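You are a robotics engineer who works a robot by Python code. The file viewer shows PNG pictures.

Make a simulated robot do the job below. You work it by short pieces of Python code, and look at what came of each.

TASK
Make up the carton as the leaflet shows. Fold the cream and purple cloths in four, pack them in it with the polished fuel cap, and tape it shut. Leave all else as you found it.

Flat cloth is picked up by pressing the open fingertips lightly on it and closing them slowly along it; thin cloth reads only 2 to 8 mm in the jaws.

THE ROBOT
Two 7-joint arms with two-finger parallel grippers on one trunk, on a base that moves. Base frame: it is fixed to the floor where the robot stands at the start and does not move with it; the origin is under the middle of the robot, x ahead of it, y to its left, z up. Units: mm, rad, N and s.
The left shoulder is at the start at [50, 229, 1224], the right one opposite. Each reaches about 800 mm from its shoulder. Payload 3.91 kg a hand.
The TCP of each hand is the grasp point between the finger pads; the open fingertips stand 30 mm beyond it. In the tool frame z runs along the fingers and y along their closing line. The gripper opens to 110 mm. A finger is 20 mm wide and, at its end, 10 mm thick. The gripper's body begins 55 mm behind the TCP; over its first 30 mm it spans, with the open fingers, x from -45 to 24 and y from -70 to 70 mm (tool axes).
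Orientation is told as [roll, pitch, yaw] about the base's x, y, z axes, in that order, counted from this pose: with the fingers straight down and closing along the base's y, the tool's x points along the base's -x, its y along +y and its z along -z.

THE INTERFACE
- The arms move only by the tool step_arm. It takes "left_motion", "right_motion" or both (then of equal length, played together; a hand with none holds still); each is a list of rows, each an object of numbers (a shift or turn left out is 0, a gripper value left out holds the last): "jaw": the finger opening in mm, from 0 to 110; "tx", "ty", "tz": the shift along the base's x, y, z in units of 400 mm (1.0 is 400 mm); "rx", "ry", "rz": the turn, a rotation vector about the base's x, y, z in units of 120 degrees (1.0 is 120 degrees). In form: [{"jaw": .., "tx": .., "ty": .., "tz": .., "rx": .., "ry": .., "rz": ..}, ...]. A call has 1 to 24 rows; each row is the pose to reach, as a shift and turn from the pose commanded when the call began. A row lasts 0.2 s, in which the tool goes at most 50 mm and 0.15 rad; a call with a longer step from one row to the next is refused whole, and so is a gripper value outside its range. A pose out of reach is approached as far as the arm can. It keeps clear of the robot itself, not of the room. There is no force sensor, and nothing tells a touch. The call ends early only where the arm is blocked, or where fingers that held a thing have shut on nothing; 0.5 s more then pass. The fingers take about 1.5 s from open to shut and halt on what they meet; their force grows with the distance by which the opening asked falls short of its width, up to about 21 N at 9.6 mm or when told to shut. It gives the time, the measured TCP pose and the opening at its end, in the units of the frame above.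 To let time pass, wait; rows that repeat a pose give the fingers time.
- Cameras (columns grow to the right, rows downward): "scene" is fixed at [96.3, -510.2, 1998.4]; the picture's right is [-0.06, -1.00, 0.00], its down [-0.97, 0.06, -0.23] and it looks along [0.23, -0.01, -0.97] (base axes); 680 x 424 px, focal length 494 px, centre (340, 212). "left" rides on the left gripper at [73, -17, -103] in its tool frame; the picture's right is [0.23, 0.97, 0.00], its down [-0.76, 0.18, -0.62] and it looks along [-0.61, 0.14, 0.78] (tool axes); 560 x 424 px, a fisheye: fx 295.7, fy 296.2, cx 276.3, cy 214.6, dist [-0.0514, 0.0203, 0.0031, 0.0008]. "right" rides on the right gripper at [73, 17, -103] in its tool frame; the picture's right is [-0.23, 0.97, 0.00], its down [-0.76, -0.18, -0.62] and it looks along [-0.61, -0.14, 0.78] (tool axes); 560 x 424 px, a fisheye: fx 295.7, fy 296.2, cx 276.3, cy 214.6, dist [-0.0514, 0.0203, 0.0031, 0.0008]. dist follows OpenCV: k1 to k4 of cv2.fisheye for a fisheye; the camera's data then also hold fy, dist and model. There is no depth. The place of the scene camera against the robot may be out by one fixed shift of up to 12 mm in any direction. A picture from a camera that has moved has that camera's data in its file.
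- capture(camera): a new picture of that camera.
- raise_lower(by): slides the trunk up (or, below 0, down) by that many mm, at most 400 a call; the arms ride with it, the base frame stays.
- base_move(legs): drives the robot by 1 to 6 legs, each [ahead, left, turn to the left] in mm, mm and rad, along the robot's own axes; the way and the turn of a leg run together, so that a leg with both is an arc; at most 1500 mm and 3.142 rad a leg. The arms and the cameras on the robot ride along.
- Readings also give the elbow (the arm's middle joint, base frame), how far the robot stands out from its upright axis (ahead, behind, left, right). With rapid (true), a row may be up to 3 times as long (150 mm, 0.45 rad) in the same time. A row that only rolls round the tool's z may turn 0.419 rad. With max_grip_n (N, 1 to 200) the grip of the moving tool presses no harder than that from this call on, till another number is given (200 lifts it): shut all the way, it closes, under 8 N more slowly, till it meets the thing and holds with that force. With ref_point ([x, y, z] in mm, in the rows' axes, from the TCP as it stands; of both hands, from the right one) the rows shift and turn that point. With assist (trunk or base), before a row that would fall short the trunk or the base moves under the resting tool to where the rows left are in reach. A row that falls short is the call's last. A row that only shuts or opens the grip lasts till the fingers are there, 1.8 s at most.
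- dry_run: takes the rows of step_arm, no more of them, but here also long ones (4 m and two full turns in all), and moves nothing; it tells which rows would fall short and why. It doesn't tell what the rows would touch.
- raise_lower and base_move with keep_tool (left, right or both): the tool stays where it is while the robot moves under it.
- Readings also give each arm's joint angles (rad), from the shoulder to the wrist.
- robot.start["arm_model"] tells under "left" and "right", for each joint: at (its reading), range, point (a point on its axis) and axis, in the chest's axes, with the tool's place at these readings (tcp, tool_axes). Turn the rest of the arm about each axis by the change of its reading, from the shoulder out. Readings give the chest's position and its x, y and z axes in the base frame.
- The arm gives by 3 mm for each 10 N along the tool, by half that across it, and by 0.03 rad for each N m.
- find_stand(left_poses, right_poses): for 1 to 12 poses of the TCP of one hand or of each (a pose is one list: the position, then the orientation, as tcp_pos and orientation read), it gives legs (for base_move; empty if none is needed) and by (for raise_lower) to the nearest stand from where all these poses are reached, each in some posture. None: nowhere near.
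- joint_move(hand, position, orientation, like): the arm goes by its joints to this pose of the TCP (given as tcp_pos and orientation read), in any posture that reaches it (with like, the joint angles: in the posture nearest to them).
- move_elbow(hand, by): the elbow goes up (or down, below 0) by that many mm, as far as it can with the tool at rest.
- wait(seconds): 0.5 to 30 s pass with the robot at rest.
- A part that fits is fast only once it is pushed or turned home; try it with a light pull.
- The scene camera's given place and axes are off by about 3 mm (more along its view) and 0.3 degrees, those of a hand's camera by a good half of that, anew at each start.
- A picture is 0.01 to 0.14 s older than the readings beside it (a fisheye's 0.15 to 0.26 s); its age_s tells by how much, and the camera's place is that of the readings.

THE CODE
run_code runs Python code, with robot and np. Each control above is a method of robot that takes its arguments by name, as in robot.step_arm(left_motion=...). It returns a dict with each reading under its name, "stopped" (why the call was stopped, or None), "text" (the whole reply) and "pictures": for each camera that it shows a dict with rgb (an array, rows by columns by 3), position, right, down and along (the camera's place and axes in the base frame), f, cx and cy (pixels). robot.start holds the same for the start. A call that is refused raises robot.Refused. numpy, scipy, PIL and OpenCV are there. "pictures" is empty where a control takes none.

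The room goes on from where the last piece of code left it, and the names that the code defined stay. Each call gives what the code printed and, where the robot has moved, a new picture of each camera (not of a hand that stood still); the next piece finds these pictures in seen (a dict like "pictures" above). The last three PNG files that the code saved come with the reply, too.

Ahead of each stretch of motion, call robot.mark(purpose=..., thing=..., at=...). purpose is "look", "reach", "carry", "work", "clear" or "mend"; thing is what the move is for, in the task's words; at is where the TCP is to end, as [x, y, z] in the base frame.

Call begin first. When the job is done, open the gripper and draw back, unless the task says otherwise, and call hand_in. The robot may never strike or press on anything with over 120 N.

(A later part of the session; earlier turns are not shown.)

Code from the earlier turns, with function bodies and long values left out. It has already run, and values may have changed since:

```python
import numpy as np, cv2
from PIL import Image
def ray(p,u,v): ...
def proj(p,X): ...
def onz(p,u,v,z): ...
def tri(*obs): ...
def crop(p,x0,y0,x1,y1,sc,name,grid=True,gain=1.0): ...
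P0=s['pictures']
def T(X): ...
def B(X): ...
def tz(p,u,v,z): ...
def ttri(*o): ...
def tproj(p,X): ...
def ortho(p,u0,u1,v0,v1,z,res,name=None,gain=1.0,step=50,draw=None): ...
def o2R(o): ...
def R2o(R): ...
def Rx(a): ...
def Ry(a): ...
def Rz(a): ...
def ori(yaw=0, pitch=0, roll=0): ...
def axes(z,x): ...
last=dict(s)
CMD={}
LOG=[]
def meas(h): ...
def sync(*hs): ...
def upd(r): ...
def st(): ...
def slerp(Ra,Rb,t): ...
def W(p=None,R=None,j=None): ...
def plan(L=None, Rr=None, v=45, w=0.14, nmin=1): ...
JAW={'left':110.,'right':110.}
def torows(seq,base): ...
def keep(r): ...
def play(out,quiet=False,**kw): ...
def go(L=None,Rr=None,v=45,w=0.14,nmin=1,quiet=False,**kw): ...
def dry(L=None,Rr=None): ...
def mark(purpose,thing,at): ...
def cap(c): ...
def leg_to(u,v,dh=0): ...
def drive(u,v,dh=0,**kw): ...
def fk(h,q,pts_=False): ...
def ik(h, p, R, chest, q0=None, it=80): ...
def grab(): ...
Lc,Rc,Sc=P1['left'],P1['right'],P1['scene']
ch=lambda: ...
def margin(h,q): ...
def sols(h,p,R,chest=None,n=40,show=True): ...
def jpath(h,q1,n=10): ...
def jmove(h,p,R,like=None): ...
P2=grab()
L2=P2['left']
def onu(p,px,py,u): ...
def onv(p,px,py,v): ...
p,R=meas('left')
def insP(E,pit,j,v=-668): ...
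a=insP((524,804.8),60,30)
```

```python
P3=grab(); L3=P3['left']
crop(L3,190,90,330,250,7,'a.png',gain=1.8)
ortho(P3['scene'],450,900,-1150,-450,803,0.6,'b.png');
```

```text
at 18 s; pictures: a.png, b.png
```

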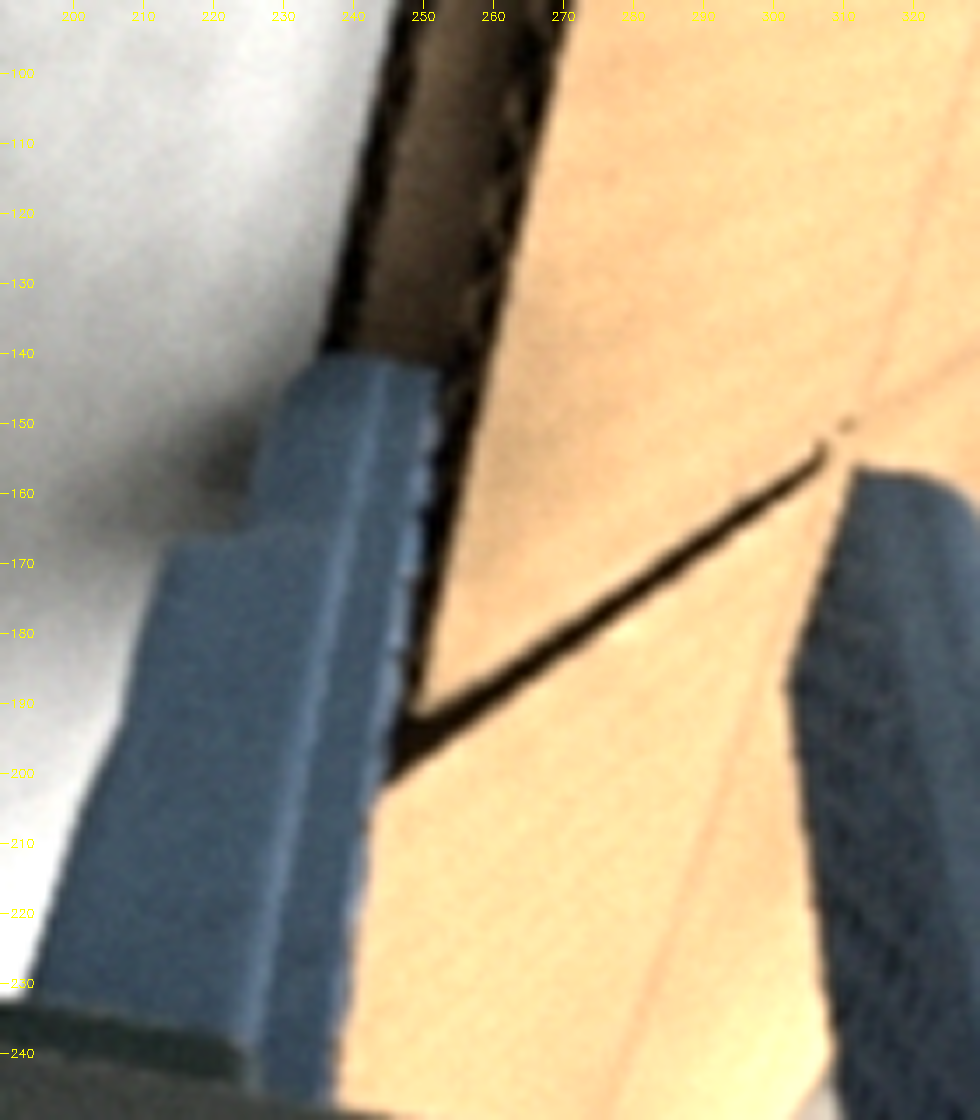

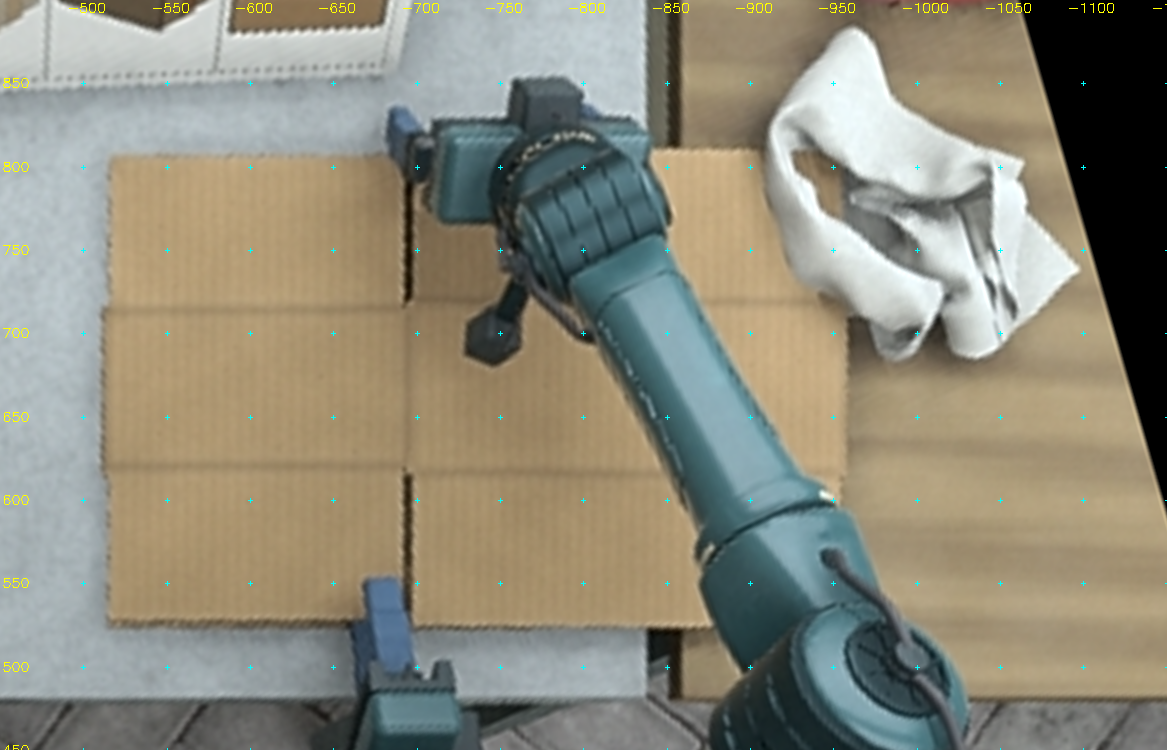

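```python
print('lower bottom',[tz(L3,x,y,794.8).round(1) for x,y in[(244,100),(237,135)]])
print('table edge',[tz(L3,x,y,794.8).round(1) for x,y in[(181,60),(164,140)]])
for u in (523,525,527):
    print(u,[onu(L3,x,y,u).round(1) for x,y in [(237,135),(241.5,135),(255,135),(260,135)]])
p,R=meas('left')
for sx in(10,-10):
  for sy in (-14.7,-24.7,14.7): print(sx,sy,tproj(L3,p+R@[sx,sy,30]).round(1),(p+R@[sx,sy,30]).round(1))
# finger outline in the tool frame, on its camera-side face x=+10
o=R.T@(T(L3['position'])-p)
for x,y in [(252,142.5),(243,141),(235,141),(229,147),(225,163),(214,167),(207,193),(195,230),(237,240)]:
    d=R.T@T(ray(L3,x,y)); print((x,y),(o+d*(10-o[0])/d[0]).round(1))
```

```text
lower bottom [array([ 527.4, -640.3,  794.8]), array([ 527.5, -660.3,  794.8])]
table edge [array([ 480.5, -616.4,  794.8]), array([ 475.9, -647.4,  794.8])]
523 [array([ 523. , -657.9,  797.6]), array([ 523. , -656.9,  800.3]), array([ 523. , -653.8,  807.9]), array([ 523. , -652.7,  810.5])]
525 [array([ 525. , -659. ,  796.4]), array([ 525. , -657.9,  799.1]), array([ 525. , -654.8,  806.8]), array([ 525. , -653.7,  809.5])]
527 [array([ 527. , -660. ,  795.1]), array([ 527. , -658.9,  797.8]), array([ 527. , -655.8,  805.7]), array([ 527. , -654.6,  808.4])]
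10 -14.7 [250.7 143.4] [ 522.8 -659.   806.6]
10 -24.7 [231.  139.7] [ 517.8 -659.   798. ]
10 14.7 [307.8 155.3] [ 537.5 -658.8  832.1]
-10 -14.7 [243.9 176.8] [ 522.9 -679.   806.7]
-10 -24.7 [225.4 173.4] [ 517.9 -679.   798. ]
-10 14.7 [297.5 187.2] [ 537.6 -678.8  832.2]
(252, 142.5) [ 10.  -14.1  31.3]
(243, 141) [ 10.  -18.7  31.1]
(235, 141) [ 10.  -22.6  29.4]
(229, 147) [ 10.  -24.5  21.7]
(225, 163) [ 10.  -24.    6.1]
(214, 167) [ 10.  -28.    1.2]
(207, 193) [ 10.  -27.2 -17.5]
(195, 230) [ 10.  -27.3 -37.5]
(237, 240) [ 10.  -14.  -38.5]
at 18 s; pictures: none, as the robot has not moved
```

```python
a=insP((533,812),57,30); mark('reach','carton',a[0])
go(L=[insP((523.5,801.8),56,30),insP((529.5,801.8),56,30),insP((532,806),56,30),a],nmin=[3,3,2,2])
```

```text
left p [ 513.7 -667.9  839.5] err [-2.3  0.1 -1.4] rerr [-0.1  0.7 -0.1] z [ 0.83 -0.   -0.55] x [ 0.  1. -0.] w 31.1 q [ 0.65  0.35 -1.61  1.84 -0.34 -1.5   0.06] elb [ 337. -370.  987.]
right p [ 806.4 -745.9  834.7] err [ 0.4 -0.3 -0.1] rerr [0.  0.  0.4] z [ 0.58  0.01 -0.81] x [-0.81  0.   -0.58] w 100.0 q [ 1.15 -0.26 -1.32  0.02 -2.25  0.6  -2.63] elb [ 429. -815. 1110.]
base [ 109. -685.] 0.005 chest [ 107. -687. 1224.] out [720.0, 300.0, 360.0, 300.0] t 20.8 stopped None
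at 21 s; pictures: scene, left
```

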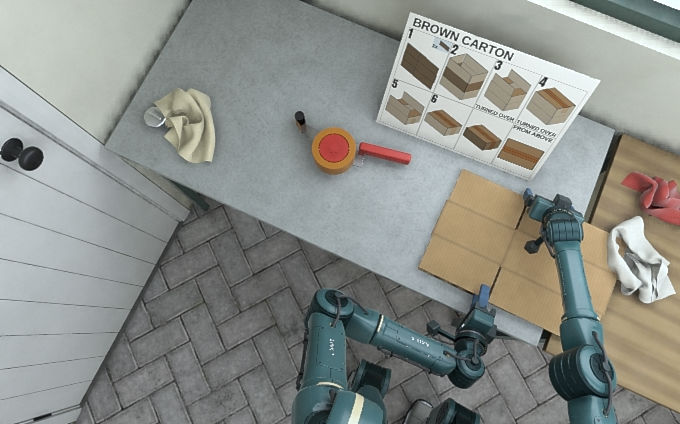

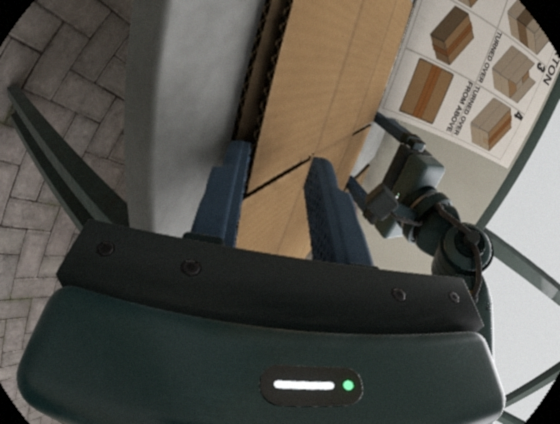

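```python
P4=grab(); L4=P4['left']
crop(L4,190,90,330,250,7,'a.png',gain=1.8)
ortho(P4['scene'],450,900,-1150,-450,803,0.6,'b.png');
Rr4=cap('right'); crop(Rr4,100,60,500,300,3,'c.png',gain=1.3)
```

```text
at 21 s; pictures: a.png, b.png, c.png
```

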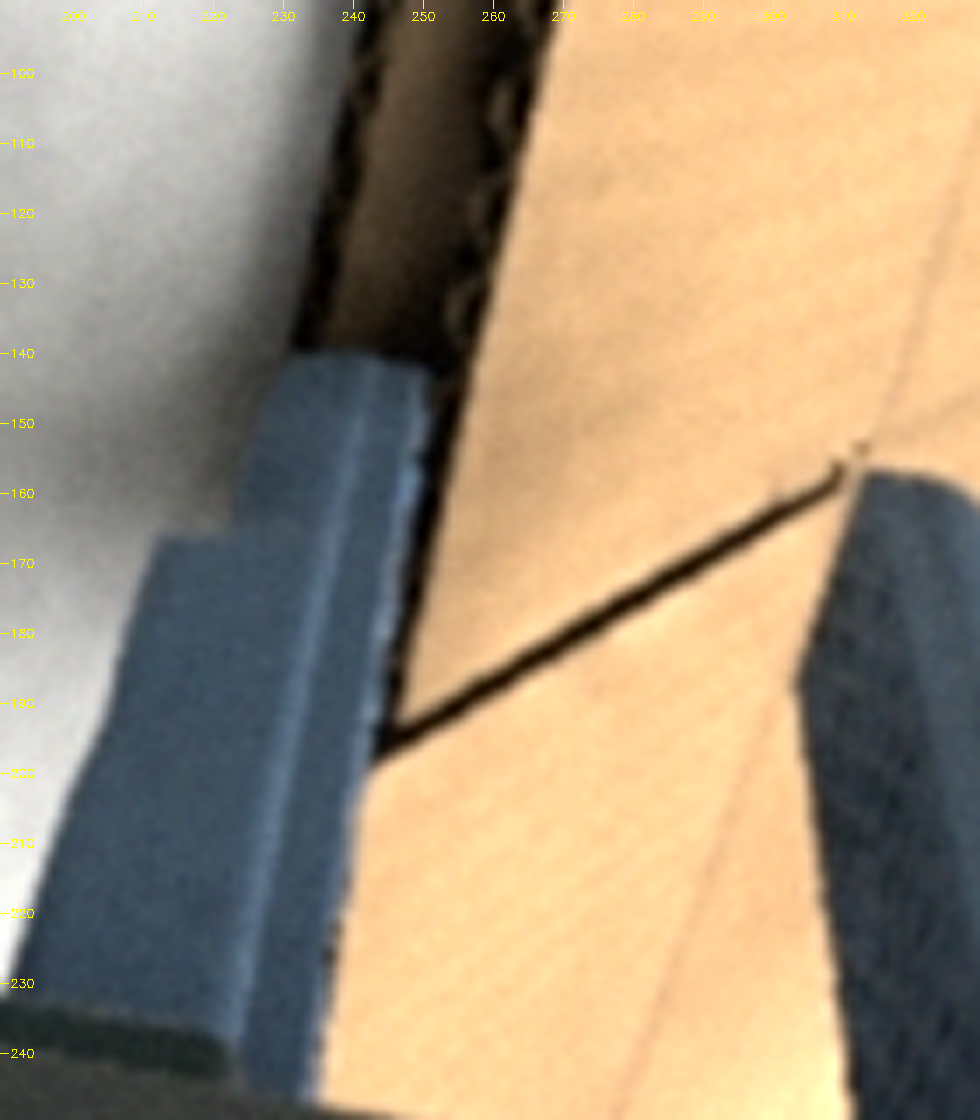

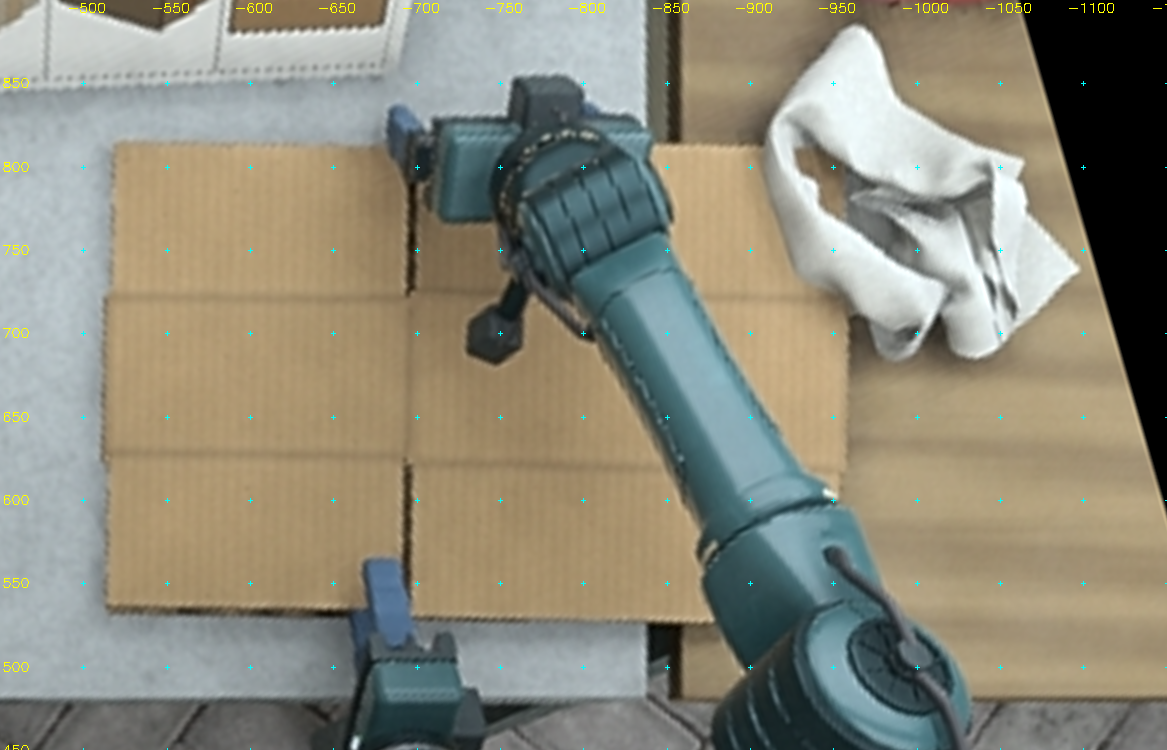

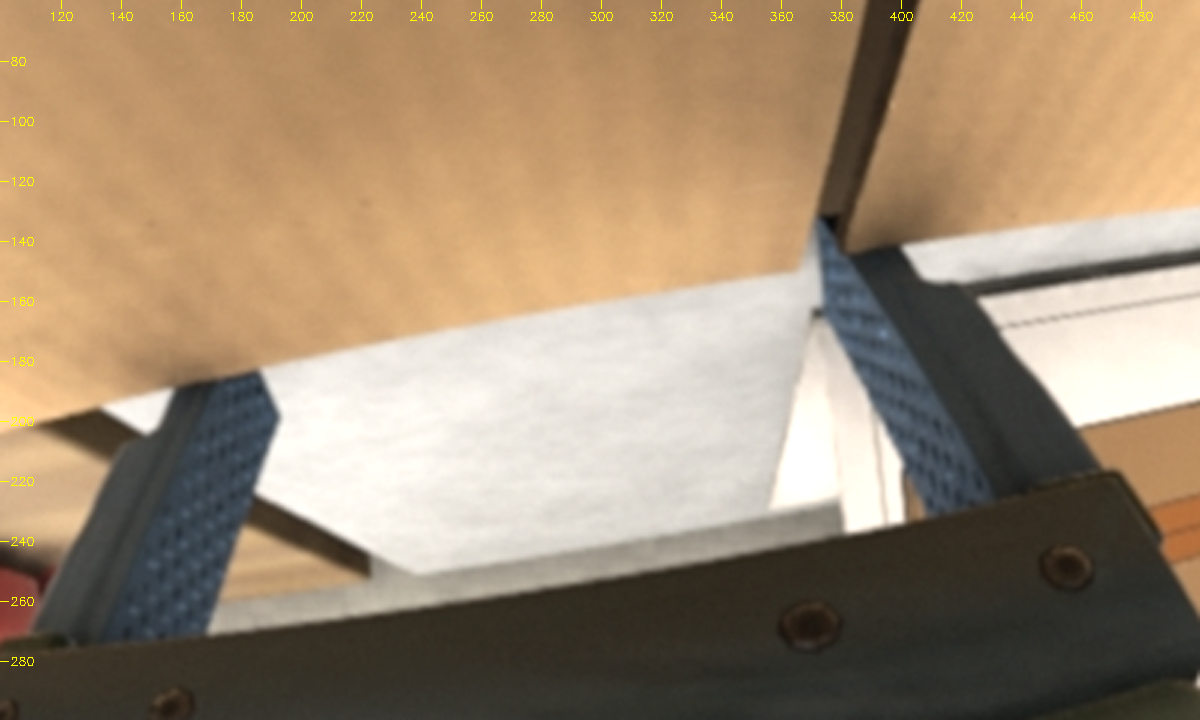

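```python
p,R=meas('left'); print('E',p+R@[0,-15.5,31])
print('lower bottom',[tz(L4,x,y,794.8).round(1) for x,y in[(240,92),(232,135)]])
for vv in (-687,-689,-691): print('corner',onv(L4,247.5,194,vv).round(1), 'L3',onv(L3,250,191,vv).round(1),'L2',onv(L2,254,163.5,vv).round(1))
for uu in (620,624,628): print('slot in',onu(L4,310,157,uu).round(1))
crop(P4['scene'],405,255,505,320,12,'a.png')
```

```text
E [ 530.889 -667.979  809.411]
lower bottom [array([ 534.7, -636. ,  794.8]), array([ 534.8, -660.7,  794.8])]
corner [ 530.9 -687.   814.8] L3 [ 525.1 -687.   811. ] L2 [ 520.3 -687.   810.6]
corner [ 533.4 -689.   813.3] L3 [ 527.7 -689.   809.7] L2 [ 523.6 -689.   809. ]
corner [ 535.8 -691.   811.8] L3 [ 530.4 -691.   808.3] L2 [ 526.8 -691.   807.4]
slot in [ 620.  -694.3  809.6]
slot in [ 624.  -696.2  808.1]
slot in [ 628.  -698.2  806.6]
at 21 s; pictures: a.png
```

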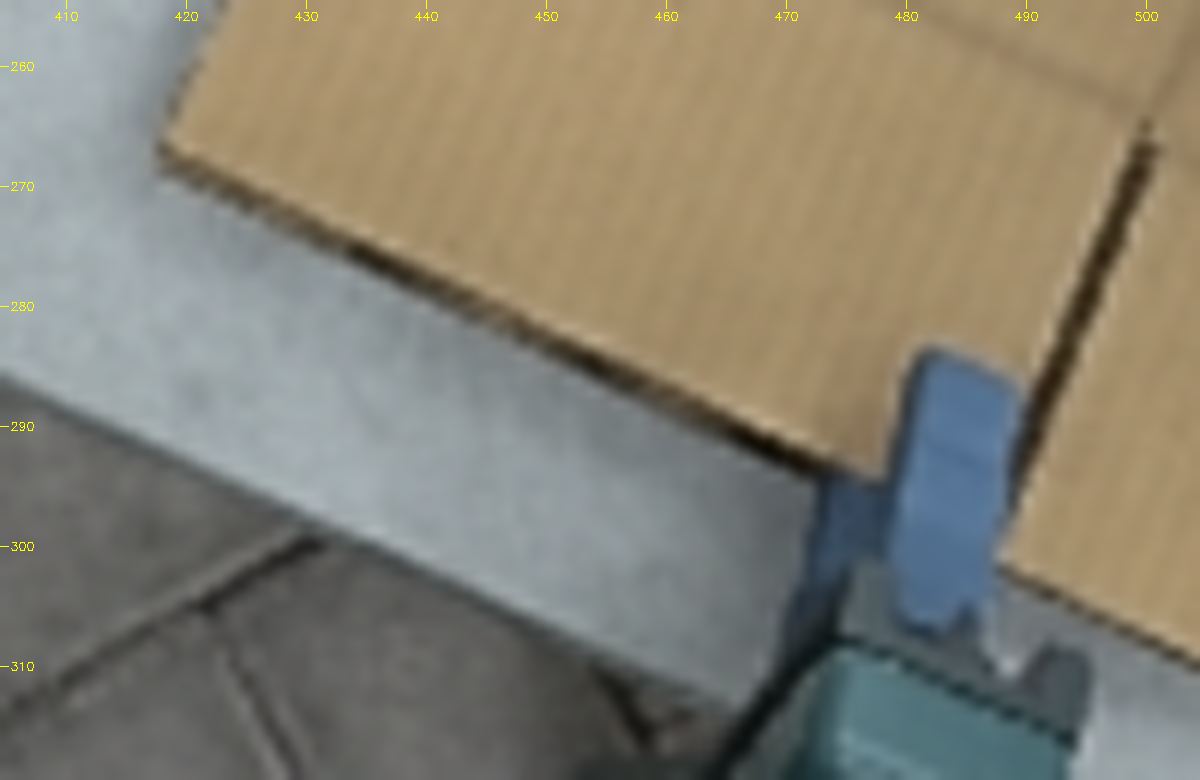

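```python
a=insP((532,822),76,30); mark('reach','carton',a[0])
go(L=[a],nmin=6)
P5=grab() if False else None
L5=cap('left'); crop(L5,170,60,350,260,5.5,'a.png',gain=1.6)
p,R=meas('left'); print('E',p+R@[0,-15.5,31])
```

```text
left p [ 506.7 -667.8  843.9] err [0.2 0.2 0.1] rerr [-0.2 -0.  -0.1] z [ 0.97 -0.   -0.24] x [ 0.  1. -0.] w 30.2 q [ 0.62  0.32 -1.76  1.72 -0.76 -1.56  0.25] elb [ 328. -380.  977.]
right p [ 806.1 -745.6  834.7] err [ 0.1 -0.  -0.1] rerr [0.  0.  0.1] z [ 0.58  0.01 -0.81] x [-0.81  0.01 -0.58] w 99.7 q [ 1.16 -0.27 -1.32  0.02 -2.25  0.6  -2.62] elb [ 429. -814. 1110.]
base [ 109. -685.] 0.005 chest [ 107. -687. 1224.] out [720.0, 300.0, 360.0, 300.0] t 22.9 stopped None
E [ 533.045 -667.927  821.375]
at 23 s; pictures: scene, left, a.png
```

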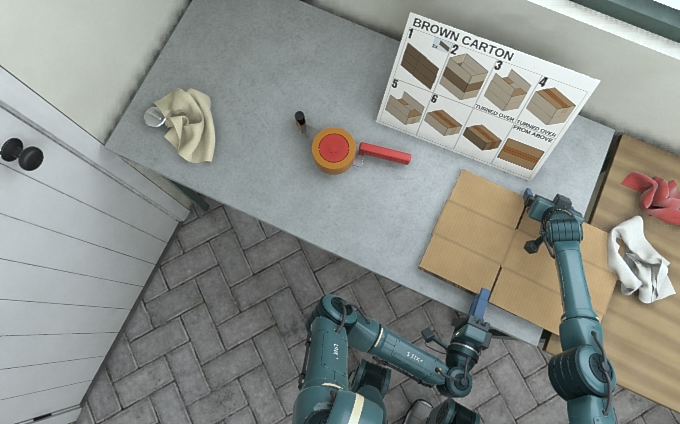

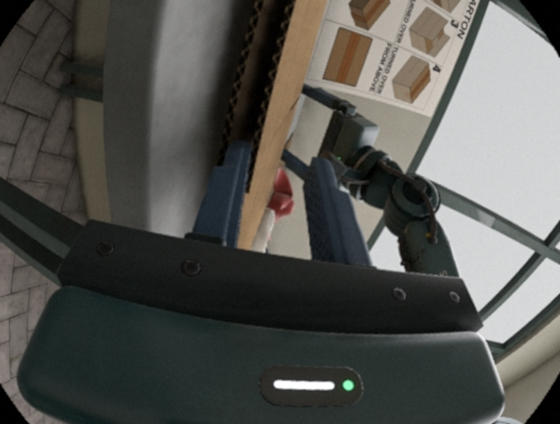

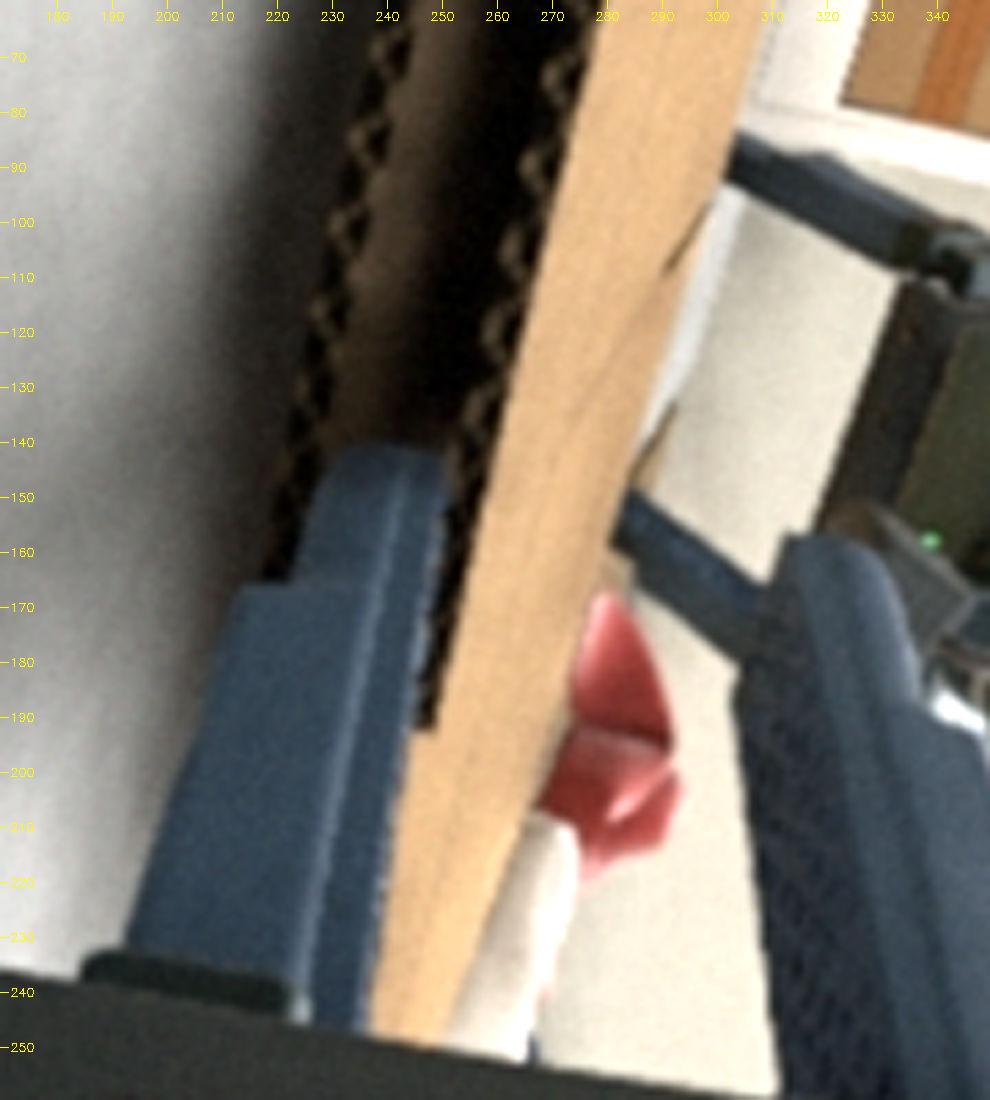

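```python
a=insP((580,833),82,24); mark('reach','carton',a[0])
go(L=[insP((550,827),82,28),a],v=10)
L5=cap('left'); crop(L5,170,20,350,260,4.5,'a.png',gain=1.6)
p,R=meas('left'); print('E',p+R@[0,-12,31])
```

```text
left p [ 551.5 -667.5  848.8] err [-0.5  0.5 -0.3] rerr [-0.1  0.4 -0.1] z [ 0.99 -0.   -0.15] x [ 0.  1. -0.] w 23.8 q [ 0.66  0.29 -1.73  1.59 -0.8  -1.48  0.3 ] elb [ 339. -387.  983.]
right p [ 806.5 -746.5  834.6] err [ 0.5 -0.9 -0.2] rerr [-0.1 -0.2 -0.3] z [ 0.59  0.   -0.81] x [-0.81  0.01 -0.59] w 99.7 q [ 1.16 -0.27 -1.33  0.01 -2.25  0.6  -2.61] elb [ 429. -813. 1110.]
base [ 109. -685.] 0.005 chest [ 107. -687. 1224.] out [720.0, 300.0, 360.0, 300.0] t 24.5 stopped None
E [ 580.397 -667.612  832.395]
at 25 s; pictures: scene, left, a.png
```

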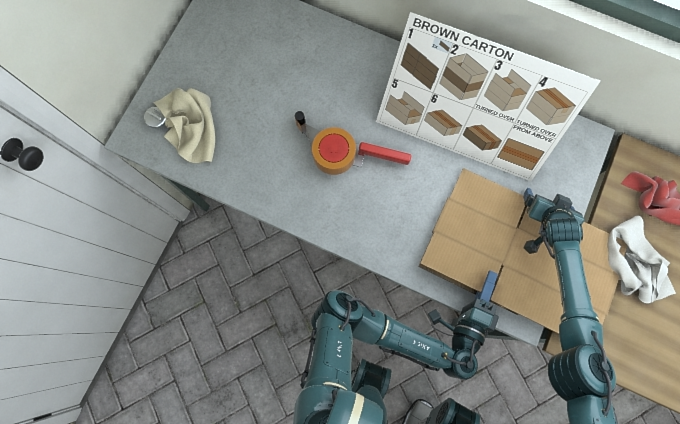

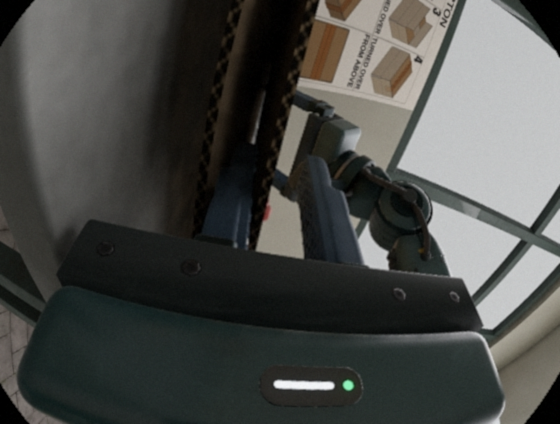

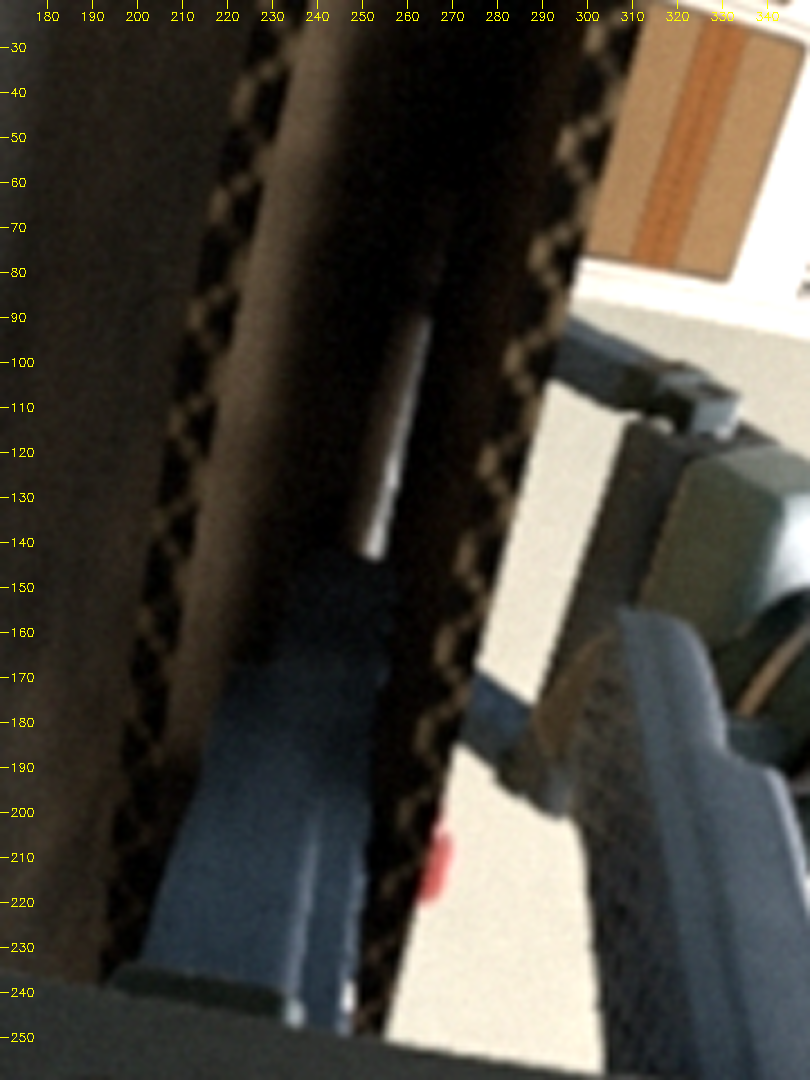

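```python
a=insP((581.5,836),82,0); mark('reach','carton',a[0])
go(L=[a,a],nmin=[3,1])
print(last['left_width'])
pl,Rl=CMD['left']
tl=pl+[-35,70,4]; mark('carry','carton',tl)
go(L=[W(),W(tl)],Rr=[W([790,-775,890]),W([720,-960,1090],ori(-45,15),50)],v=[30,40],nmin=[2,9])
```

```text
left p [ 551.4 -667.9  844.8] err [-0.4  0.1  4.6] rerr [ 0.1  0.7 -0.1] z [ 0.99 -0.   -0.15] x [0. 1. 0.] w 2.8 q [ 0.65  0.29 -1.73  1.58 -0.8  -1.48  0.3 ] elb [ 339. -388.  982.]
right p [ 806.7 -746.9  834.7] err [ 0.7 -1.3 -0.1] rerr [-0.2 -0.1 -0.4] z [ 0.59  0.   -0.81] x [-0.81  0.01 -0.59] w 99.7 q [ 1.15 -0.25 -1.34  0.05 -2.26  0.61 -2.58] elb [ 430. -819. 1108.]
base [ 109. -685.] 0.005 chest [ 107. -687. 1224.] out [720.0, 300.0, 360.0, 300.0] t 25.5 stopped None
2.8
left p [ 551.4 -668.4  844.5] err [ 34.6 -70.4   0.3] rerr [ 0.4  0.9 -0.4] z [ 0.99 -0.01 -0.16] x [0.01 1.   0.01] w 2.8 q [ 0.66  0.29 -1.73  1.58 -0.8  -1.47  0.3 ] elb [ 339. -388.  982.]
right p [ 806.7 -748.4  835.7] err [  86.7  211.6 -254.3] rerr [-19.1 -19.5  40.2] z [ 0.58 -0.   -0.81] x [-0.81  0.01 -0.58] w 100.0 q [ 1.16 -0.27 -1.33  0.02 -2.25  0.61 -2.61] elb [ 429. -814. 1111.]
base [ 109. -685.] 0.005 chest [ 107. -687. 1224.] out [720.0, 300.0, 360.0, 300.0] t 26.0 stopped None
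at 26 s; pictures: scene, left
```

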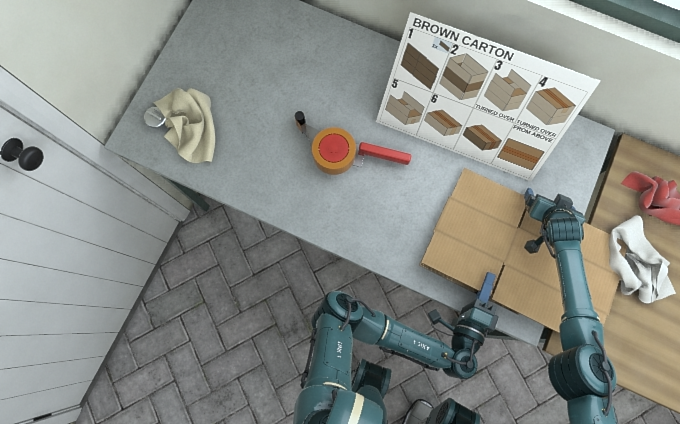

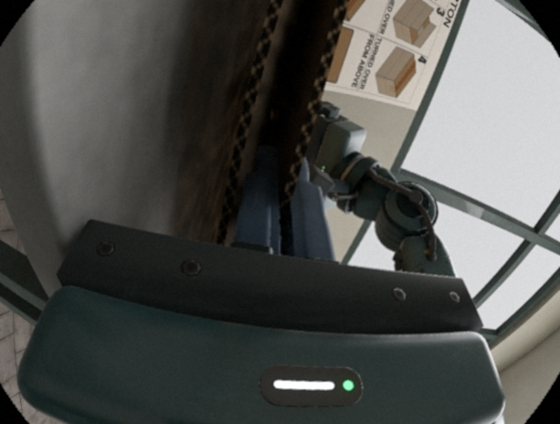

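```python
print(LOG[-2]['text']); print('----'); print(LOG[-1]['text']); print(LOG[-1].keys())
```

```text
time_s: 25.5
left_tcp_pos: [166.2, -850.0, 844.8]
left_orientation: [1.419, 0.002, -2.07]
left_width: 2.8
left_joint angles: [0.654, 0.286, -1.728, 1.578, -0.803, -1.477, 0.305]
left_elbow: [113.1, -503.1, 982.0]
right_tcp_pos: [353.0, -1041.2, 834.7]
right_orientation: [0.01, -0.625, -0.511]
right_width: 99.7
right_joint angles: [1.152, -0.251, -1.342, 0.051, -2.264, 0.611, -2.583]
right_elbow: [-11.9, -924.8, 1108.0]
left joints allow a turn about the tool's z of: [3.84, -2.967]
trunk travel left (down, up): [-444.0, 59.0]
robot x, y, heading: [-230.6, -654.5, -0.492]
stands out: [720.0, 300.0, 360.0, 300.0]
chest position: [-233.3, -654.7, 1224.4]
chest axes: [[0.8804, -0.4743, 0.0008], [0.4743, 0.8804, 0.0], [-0.0007, 0.0004, 1.0]]
----
time_s: 26.0
left_tcp_pos: [166.0, -850.4, 844.5]
left_orientation: [1.415, 0.007, -2.075]
left_width: 2.8
left_joint angles: [0.656, 0.288, -1.728, 1.58, -0.799, -1.473, 0.298]
left_elbow: [113.1, -503.1, 982.0]
right_tcp_pos: [352.3, -1042.5, 835.7]
right_orientation: [0.007, -0.621, -0.513]
right_width: 100.0
right_joint angles: [1.159, -0.267, -1.332, 0.017, -2.251, 0.607, -2.608]
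right_elbow: [-11.0, -919.9, 1110.9]
right hand out of reach, approached as far as the arm can: row 1 (row 1: joint 4 at its end (1 is at the shoulder); short by 18.0 mm and 0.0 rad)
left joints allow a turn about the tool's z of: [3.84, -2.967]
right joints allow a turn about the tool's z of: [5.585, -0.524]
trunk travel left (down, up): [-444.0, 59.0]
robot x, y, heading: [-230.6, -654.5, -0.492]
stands out: [720.0, 300.0, 360.0, 300.0]
chest position: [-233.1, -654.8, 1224.2]
chest axes: [[0.8803, -0.4743, 0.0005], [0.4743, 0.8803, -0.0001], [-0.0004, 0.0003, 1.0]]
dict_keys(['stopped', 'text', 'time_s', 'left_tcp_pos', 'left_orientation', 'left_width', 'left_joint angles', 'left_elbow', 'right_tcp_pos', 'right_orientation', 'right_width', 'right_joint angles', 'right_elbow', 'right hand out of reach, approached as far as the arm can', "left joints allow a turn about the tool's z of", "right joints allow a turn about the tool's z of", 'trunk travel left (down, up)', 'robot x, y, heading', 'stands out', 'chest position', 'chest axes'])
at 26 s; pictures: none, as the robot has not moved
```

```python
_play=play
def play(out,quiet=False,**kw):
    n=len(next(iter(out.values()))); k=int(np.ceil(n/24)); sz=int(np.ceil(n/k))
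    for i in range(0,n,sz):
        a={h+'_motion':torows(q[i:i+sz],CMD[h]) for h,q in out.items()}
        r=robot.step_arm(**a,**kw); upd(r); keep(r)
        for h,q in out.items():
            e=q[i:i+sz][-1]; CMD[h]=(e[0],e[1]); JAW[h]=e[2]
        extra=[l for l in r['text'].split('\n') if not l.startswith(('time_s','left_','right_','left joints allow','right joints allow','trunk travel','robot x','stands out','chest '))]
        if extra: print('NOTE',extra)
        if r['stopped'] or any('out of reach' in l for l in extra):
            print('STOPPED',r['stopped']); st(); sync(*out.keys()); return False
    if not quiet: st()
    return True
def dryp(out):
    n=len(next(iter(out.values()))); idx=np.unique(np.round(np.linspace(0,n-1,min(n,24))).astype(int))
    r=robot.dry_run(**{h+'_motion':torows([q[i] for i in idx],CMD[h]) for h,q in out.items()}); print(r['text']); return r['text']
def dry(L=None,Rr=None,**kw): return dryp(plan(L,Rr,**kw))
CMD['left']=(pl,Rl); sync('right'); JAW['right']=100
pr,Rr0=CMD['right']
for d in ([0,0,10],[-5,0,20],[-10,0,30],[-15,-5,40]):
    print(d); dry(Rr=[W(pr+d),W([720,-960,1090],ori(-45,15),50)])
q,e,a,el=ik('right',[720,-930,1050],ori(-30,20),ch(),q0=[1.4,.4,-1.3,1.,-1.9,1.3,-1.8]); print(q,e); jpath('right',q)
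```

```text
[0, 0, 10]
every row is in reach
[-5, 0, 20]
every row is in reach
[-10, 0, 30]
every row is in reach
[-15, -5, 40]
every row is in reach
[ 1.435  0.688 -1.337  1.369 -1.918  1.416 -1.953] 0.008853478823145829
0.0 [ 807. -751.  836.] z [ 0.58 -0.   -0.81] elb [ 429. -815. 1111.]
0.1 [ 818. -766.  855.] z [ 0.56  0.01 -0.83] elb [ 439. -844. 1115.]
0.2 [ 826. -783.  876.] z [ 0.55  0.02 -0.84] elb [ 447. -873. 1121.]
0.3 [ 829. -800.  898.] z [ 0.53  0.03 -0.85] elb [ 453. -902. 1128.]
0.4 [ 827. -818.  921.] z [ 0.5   0.04 -0.86] elb [ 455. -932. 1137.]
0.5 [ 821. -836.  945.] z [ 0.48  0.05 -0.88] elb [ 454. -961. 1146.]
0.6 [ 809. -854.  968.] z [ 0.46  0.05 -0.89] elb [ 451. -991. 1155.]
0.7 [ 793. -873.  990.] z [ 0.43  0.04 -0.9 ] elb [  444. -1019.  1165.]
0.8 [ 773. -892. 1012.] z [ 0.4   0.04 -0.92] elb [  435. -1046.  1175.]
0.9 [ 749. -911. 1032.] z [ 0.37  0.02 -0.93] elb [  423. -1073.  1185.]
1.0 [ 720. -930. 1050.] z [ 0.34 -0.   -0.94] elb [  408. -1097.  1195.]
at 26 s; pictures: scene
```

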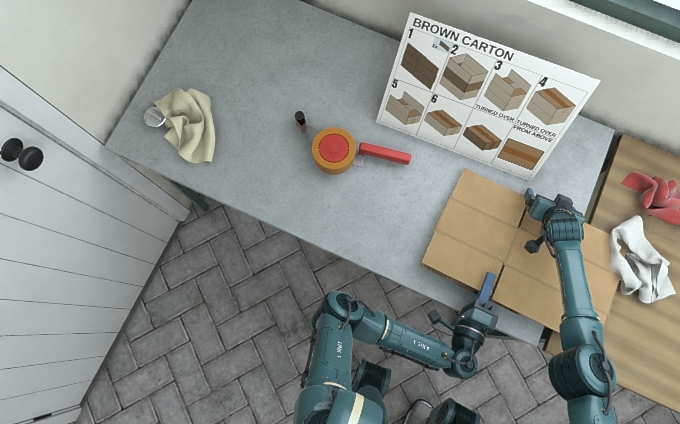

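```python
tl=pl+[-30,68,6]; mark('carry','carton',tl)
go(L=[W(pl+[0,0,6]),W(pl+[-3,0,7]),W(tl)],Rr=[W(pr+[-1,0,8]),W(pr+[-10,-5,50]),W([680,-900,1120],ori(-40,10),50)],v=[10,25,40],nmin=[1,2,9])
```

```text
left p [ 521.9 -599.8  845.9] err [ 0.1  0.2 -0.3] rerr [ 0.1  0.  -0.1] z [ 0.99 -0.   -0.14] x [0. 1. 0.] w 2.8 q [ 0.64  0.5  -1.78  1.76 -0.88 -1.51  0.36] elb [ 321. -325.  996.]
right p [ 678.6 -898.8 1118.9] err [-1.4  1.2 -1.1] rerr [0.6 0.2 0.9] z [ 0.17  0.01 -0.99] x [-0.77  0.63 -0.12] w 49.6 q [ 1.39  0.57 -1.    1.39 -1.94  1.86 -1.78] elb [  427. -1068.  1186.]
base [ 109. -685.] 0.005 chest [ 108. -687. 1224.] out [620.0, 300.0, 420.0, 460.0] t 29.6 stopped None
at 30 s; pictures: scene, right, left
```

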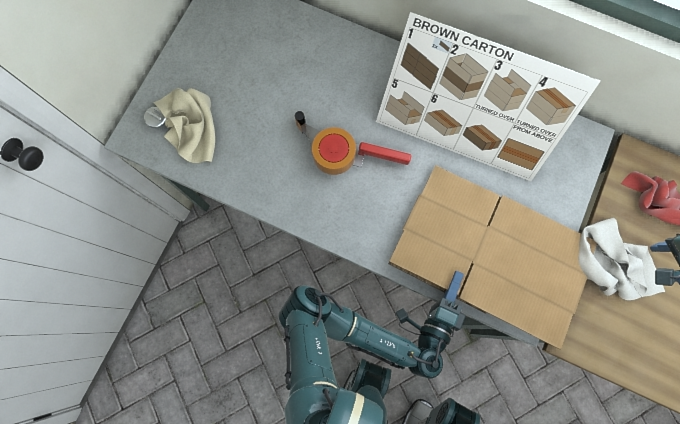

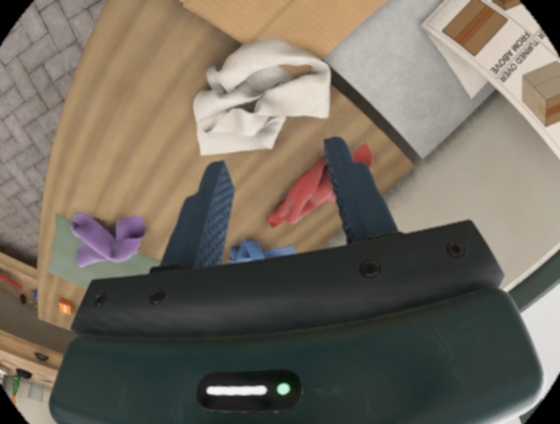

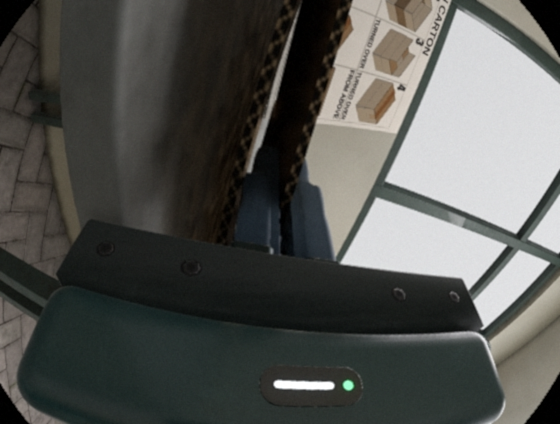

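```python
P6=grab()
a=ortho(P0['scene'],450,1000,-1150,-650,805,0.7,'a.png'); b=ortho(P6['scene'],450,1000,-1150,-650,805,0.7,'b.png')
Image.fromarray(np.hstack([np.array(Image.open('a.png')),np.array(Image.open('b.png'))])).save('a.png')
ortho(P6['right'],450,1100,-1700,-750,805,0.8,'b.png',gain=1.1,step=100);
def whitemask(p):
    im=ortho(p,640,920,-1120,-800,805,1.0).astype(int); m=(im.min(2)>150)&(im[...,0]-im[...,2]>-8)&(im[...,0]-im[...,2]<15)
    yy,xx=np.nonzero(m); return 920-yy.mean(),-800-xx.mean(),m.sum()
print(whitemask(P0['scene']),whitemask(P6['scene']))
```

```text
(np.float64(771.2916704763646), np.float64(-988.9168876291487), np.int64(10937)) (np.float64(752.2749779476625), np.float64(-948.1885915907086), np.int64(17005))
at 30 s; pictures: a.png, b.png
```

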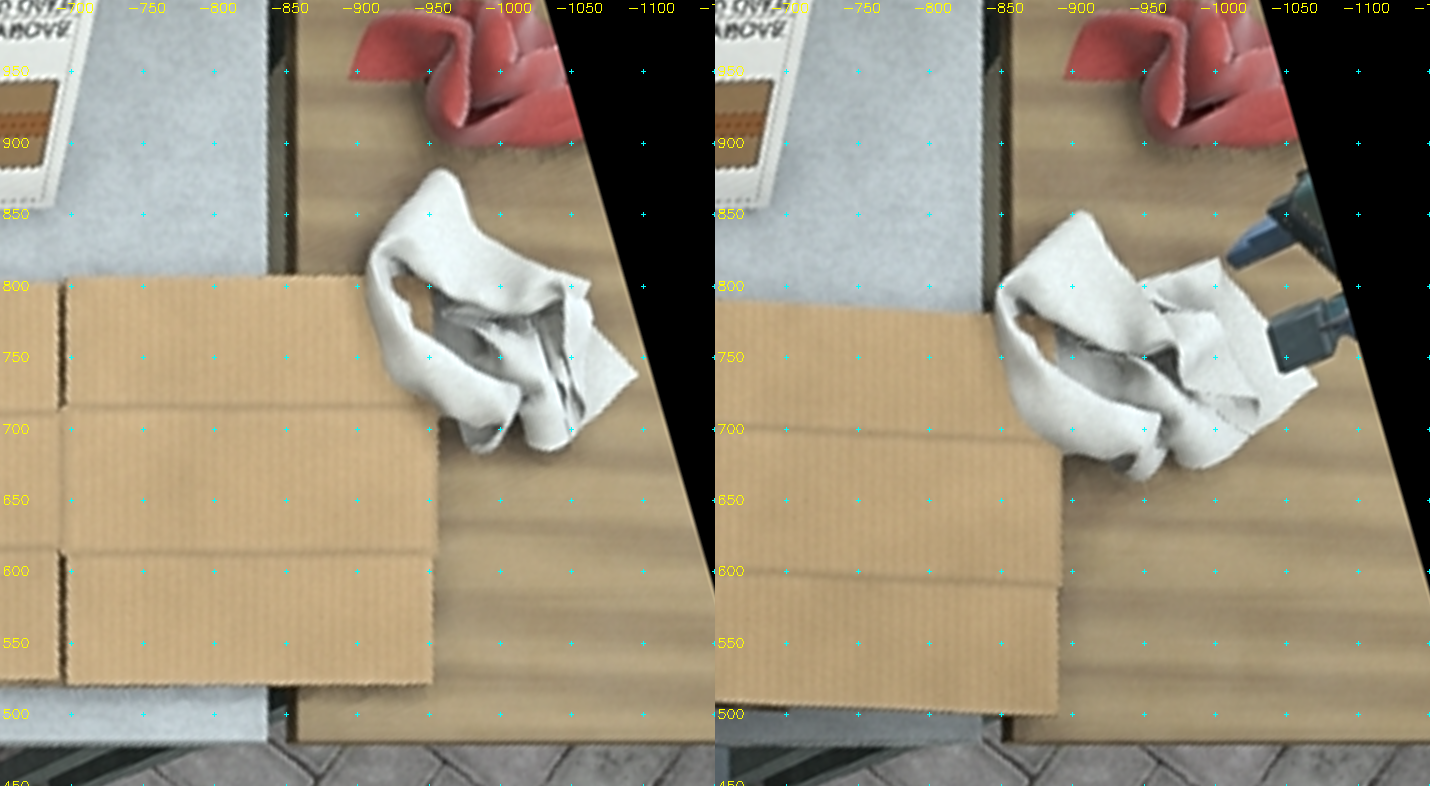

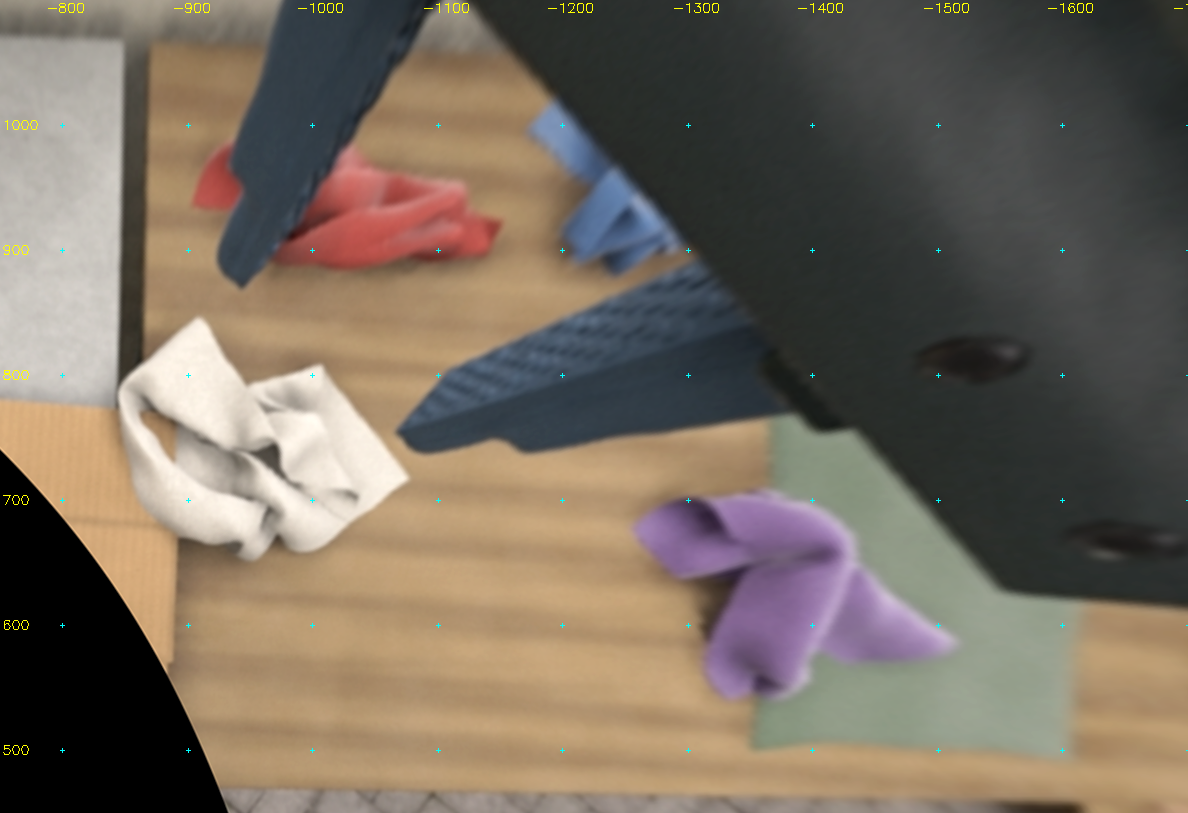

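```python
crop(P6['scene'],560,205,680,315,8,'a.png'); crop(P6['right'],180,10,350,170,6,'b.png')
```

```text
at 30 s; pictures: a.png, b.png
```

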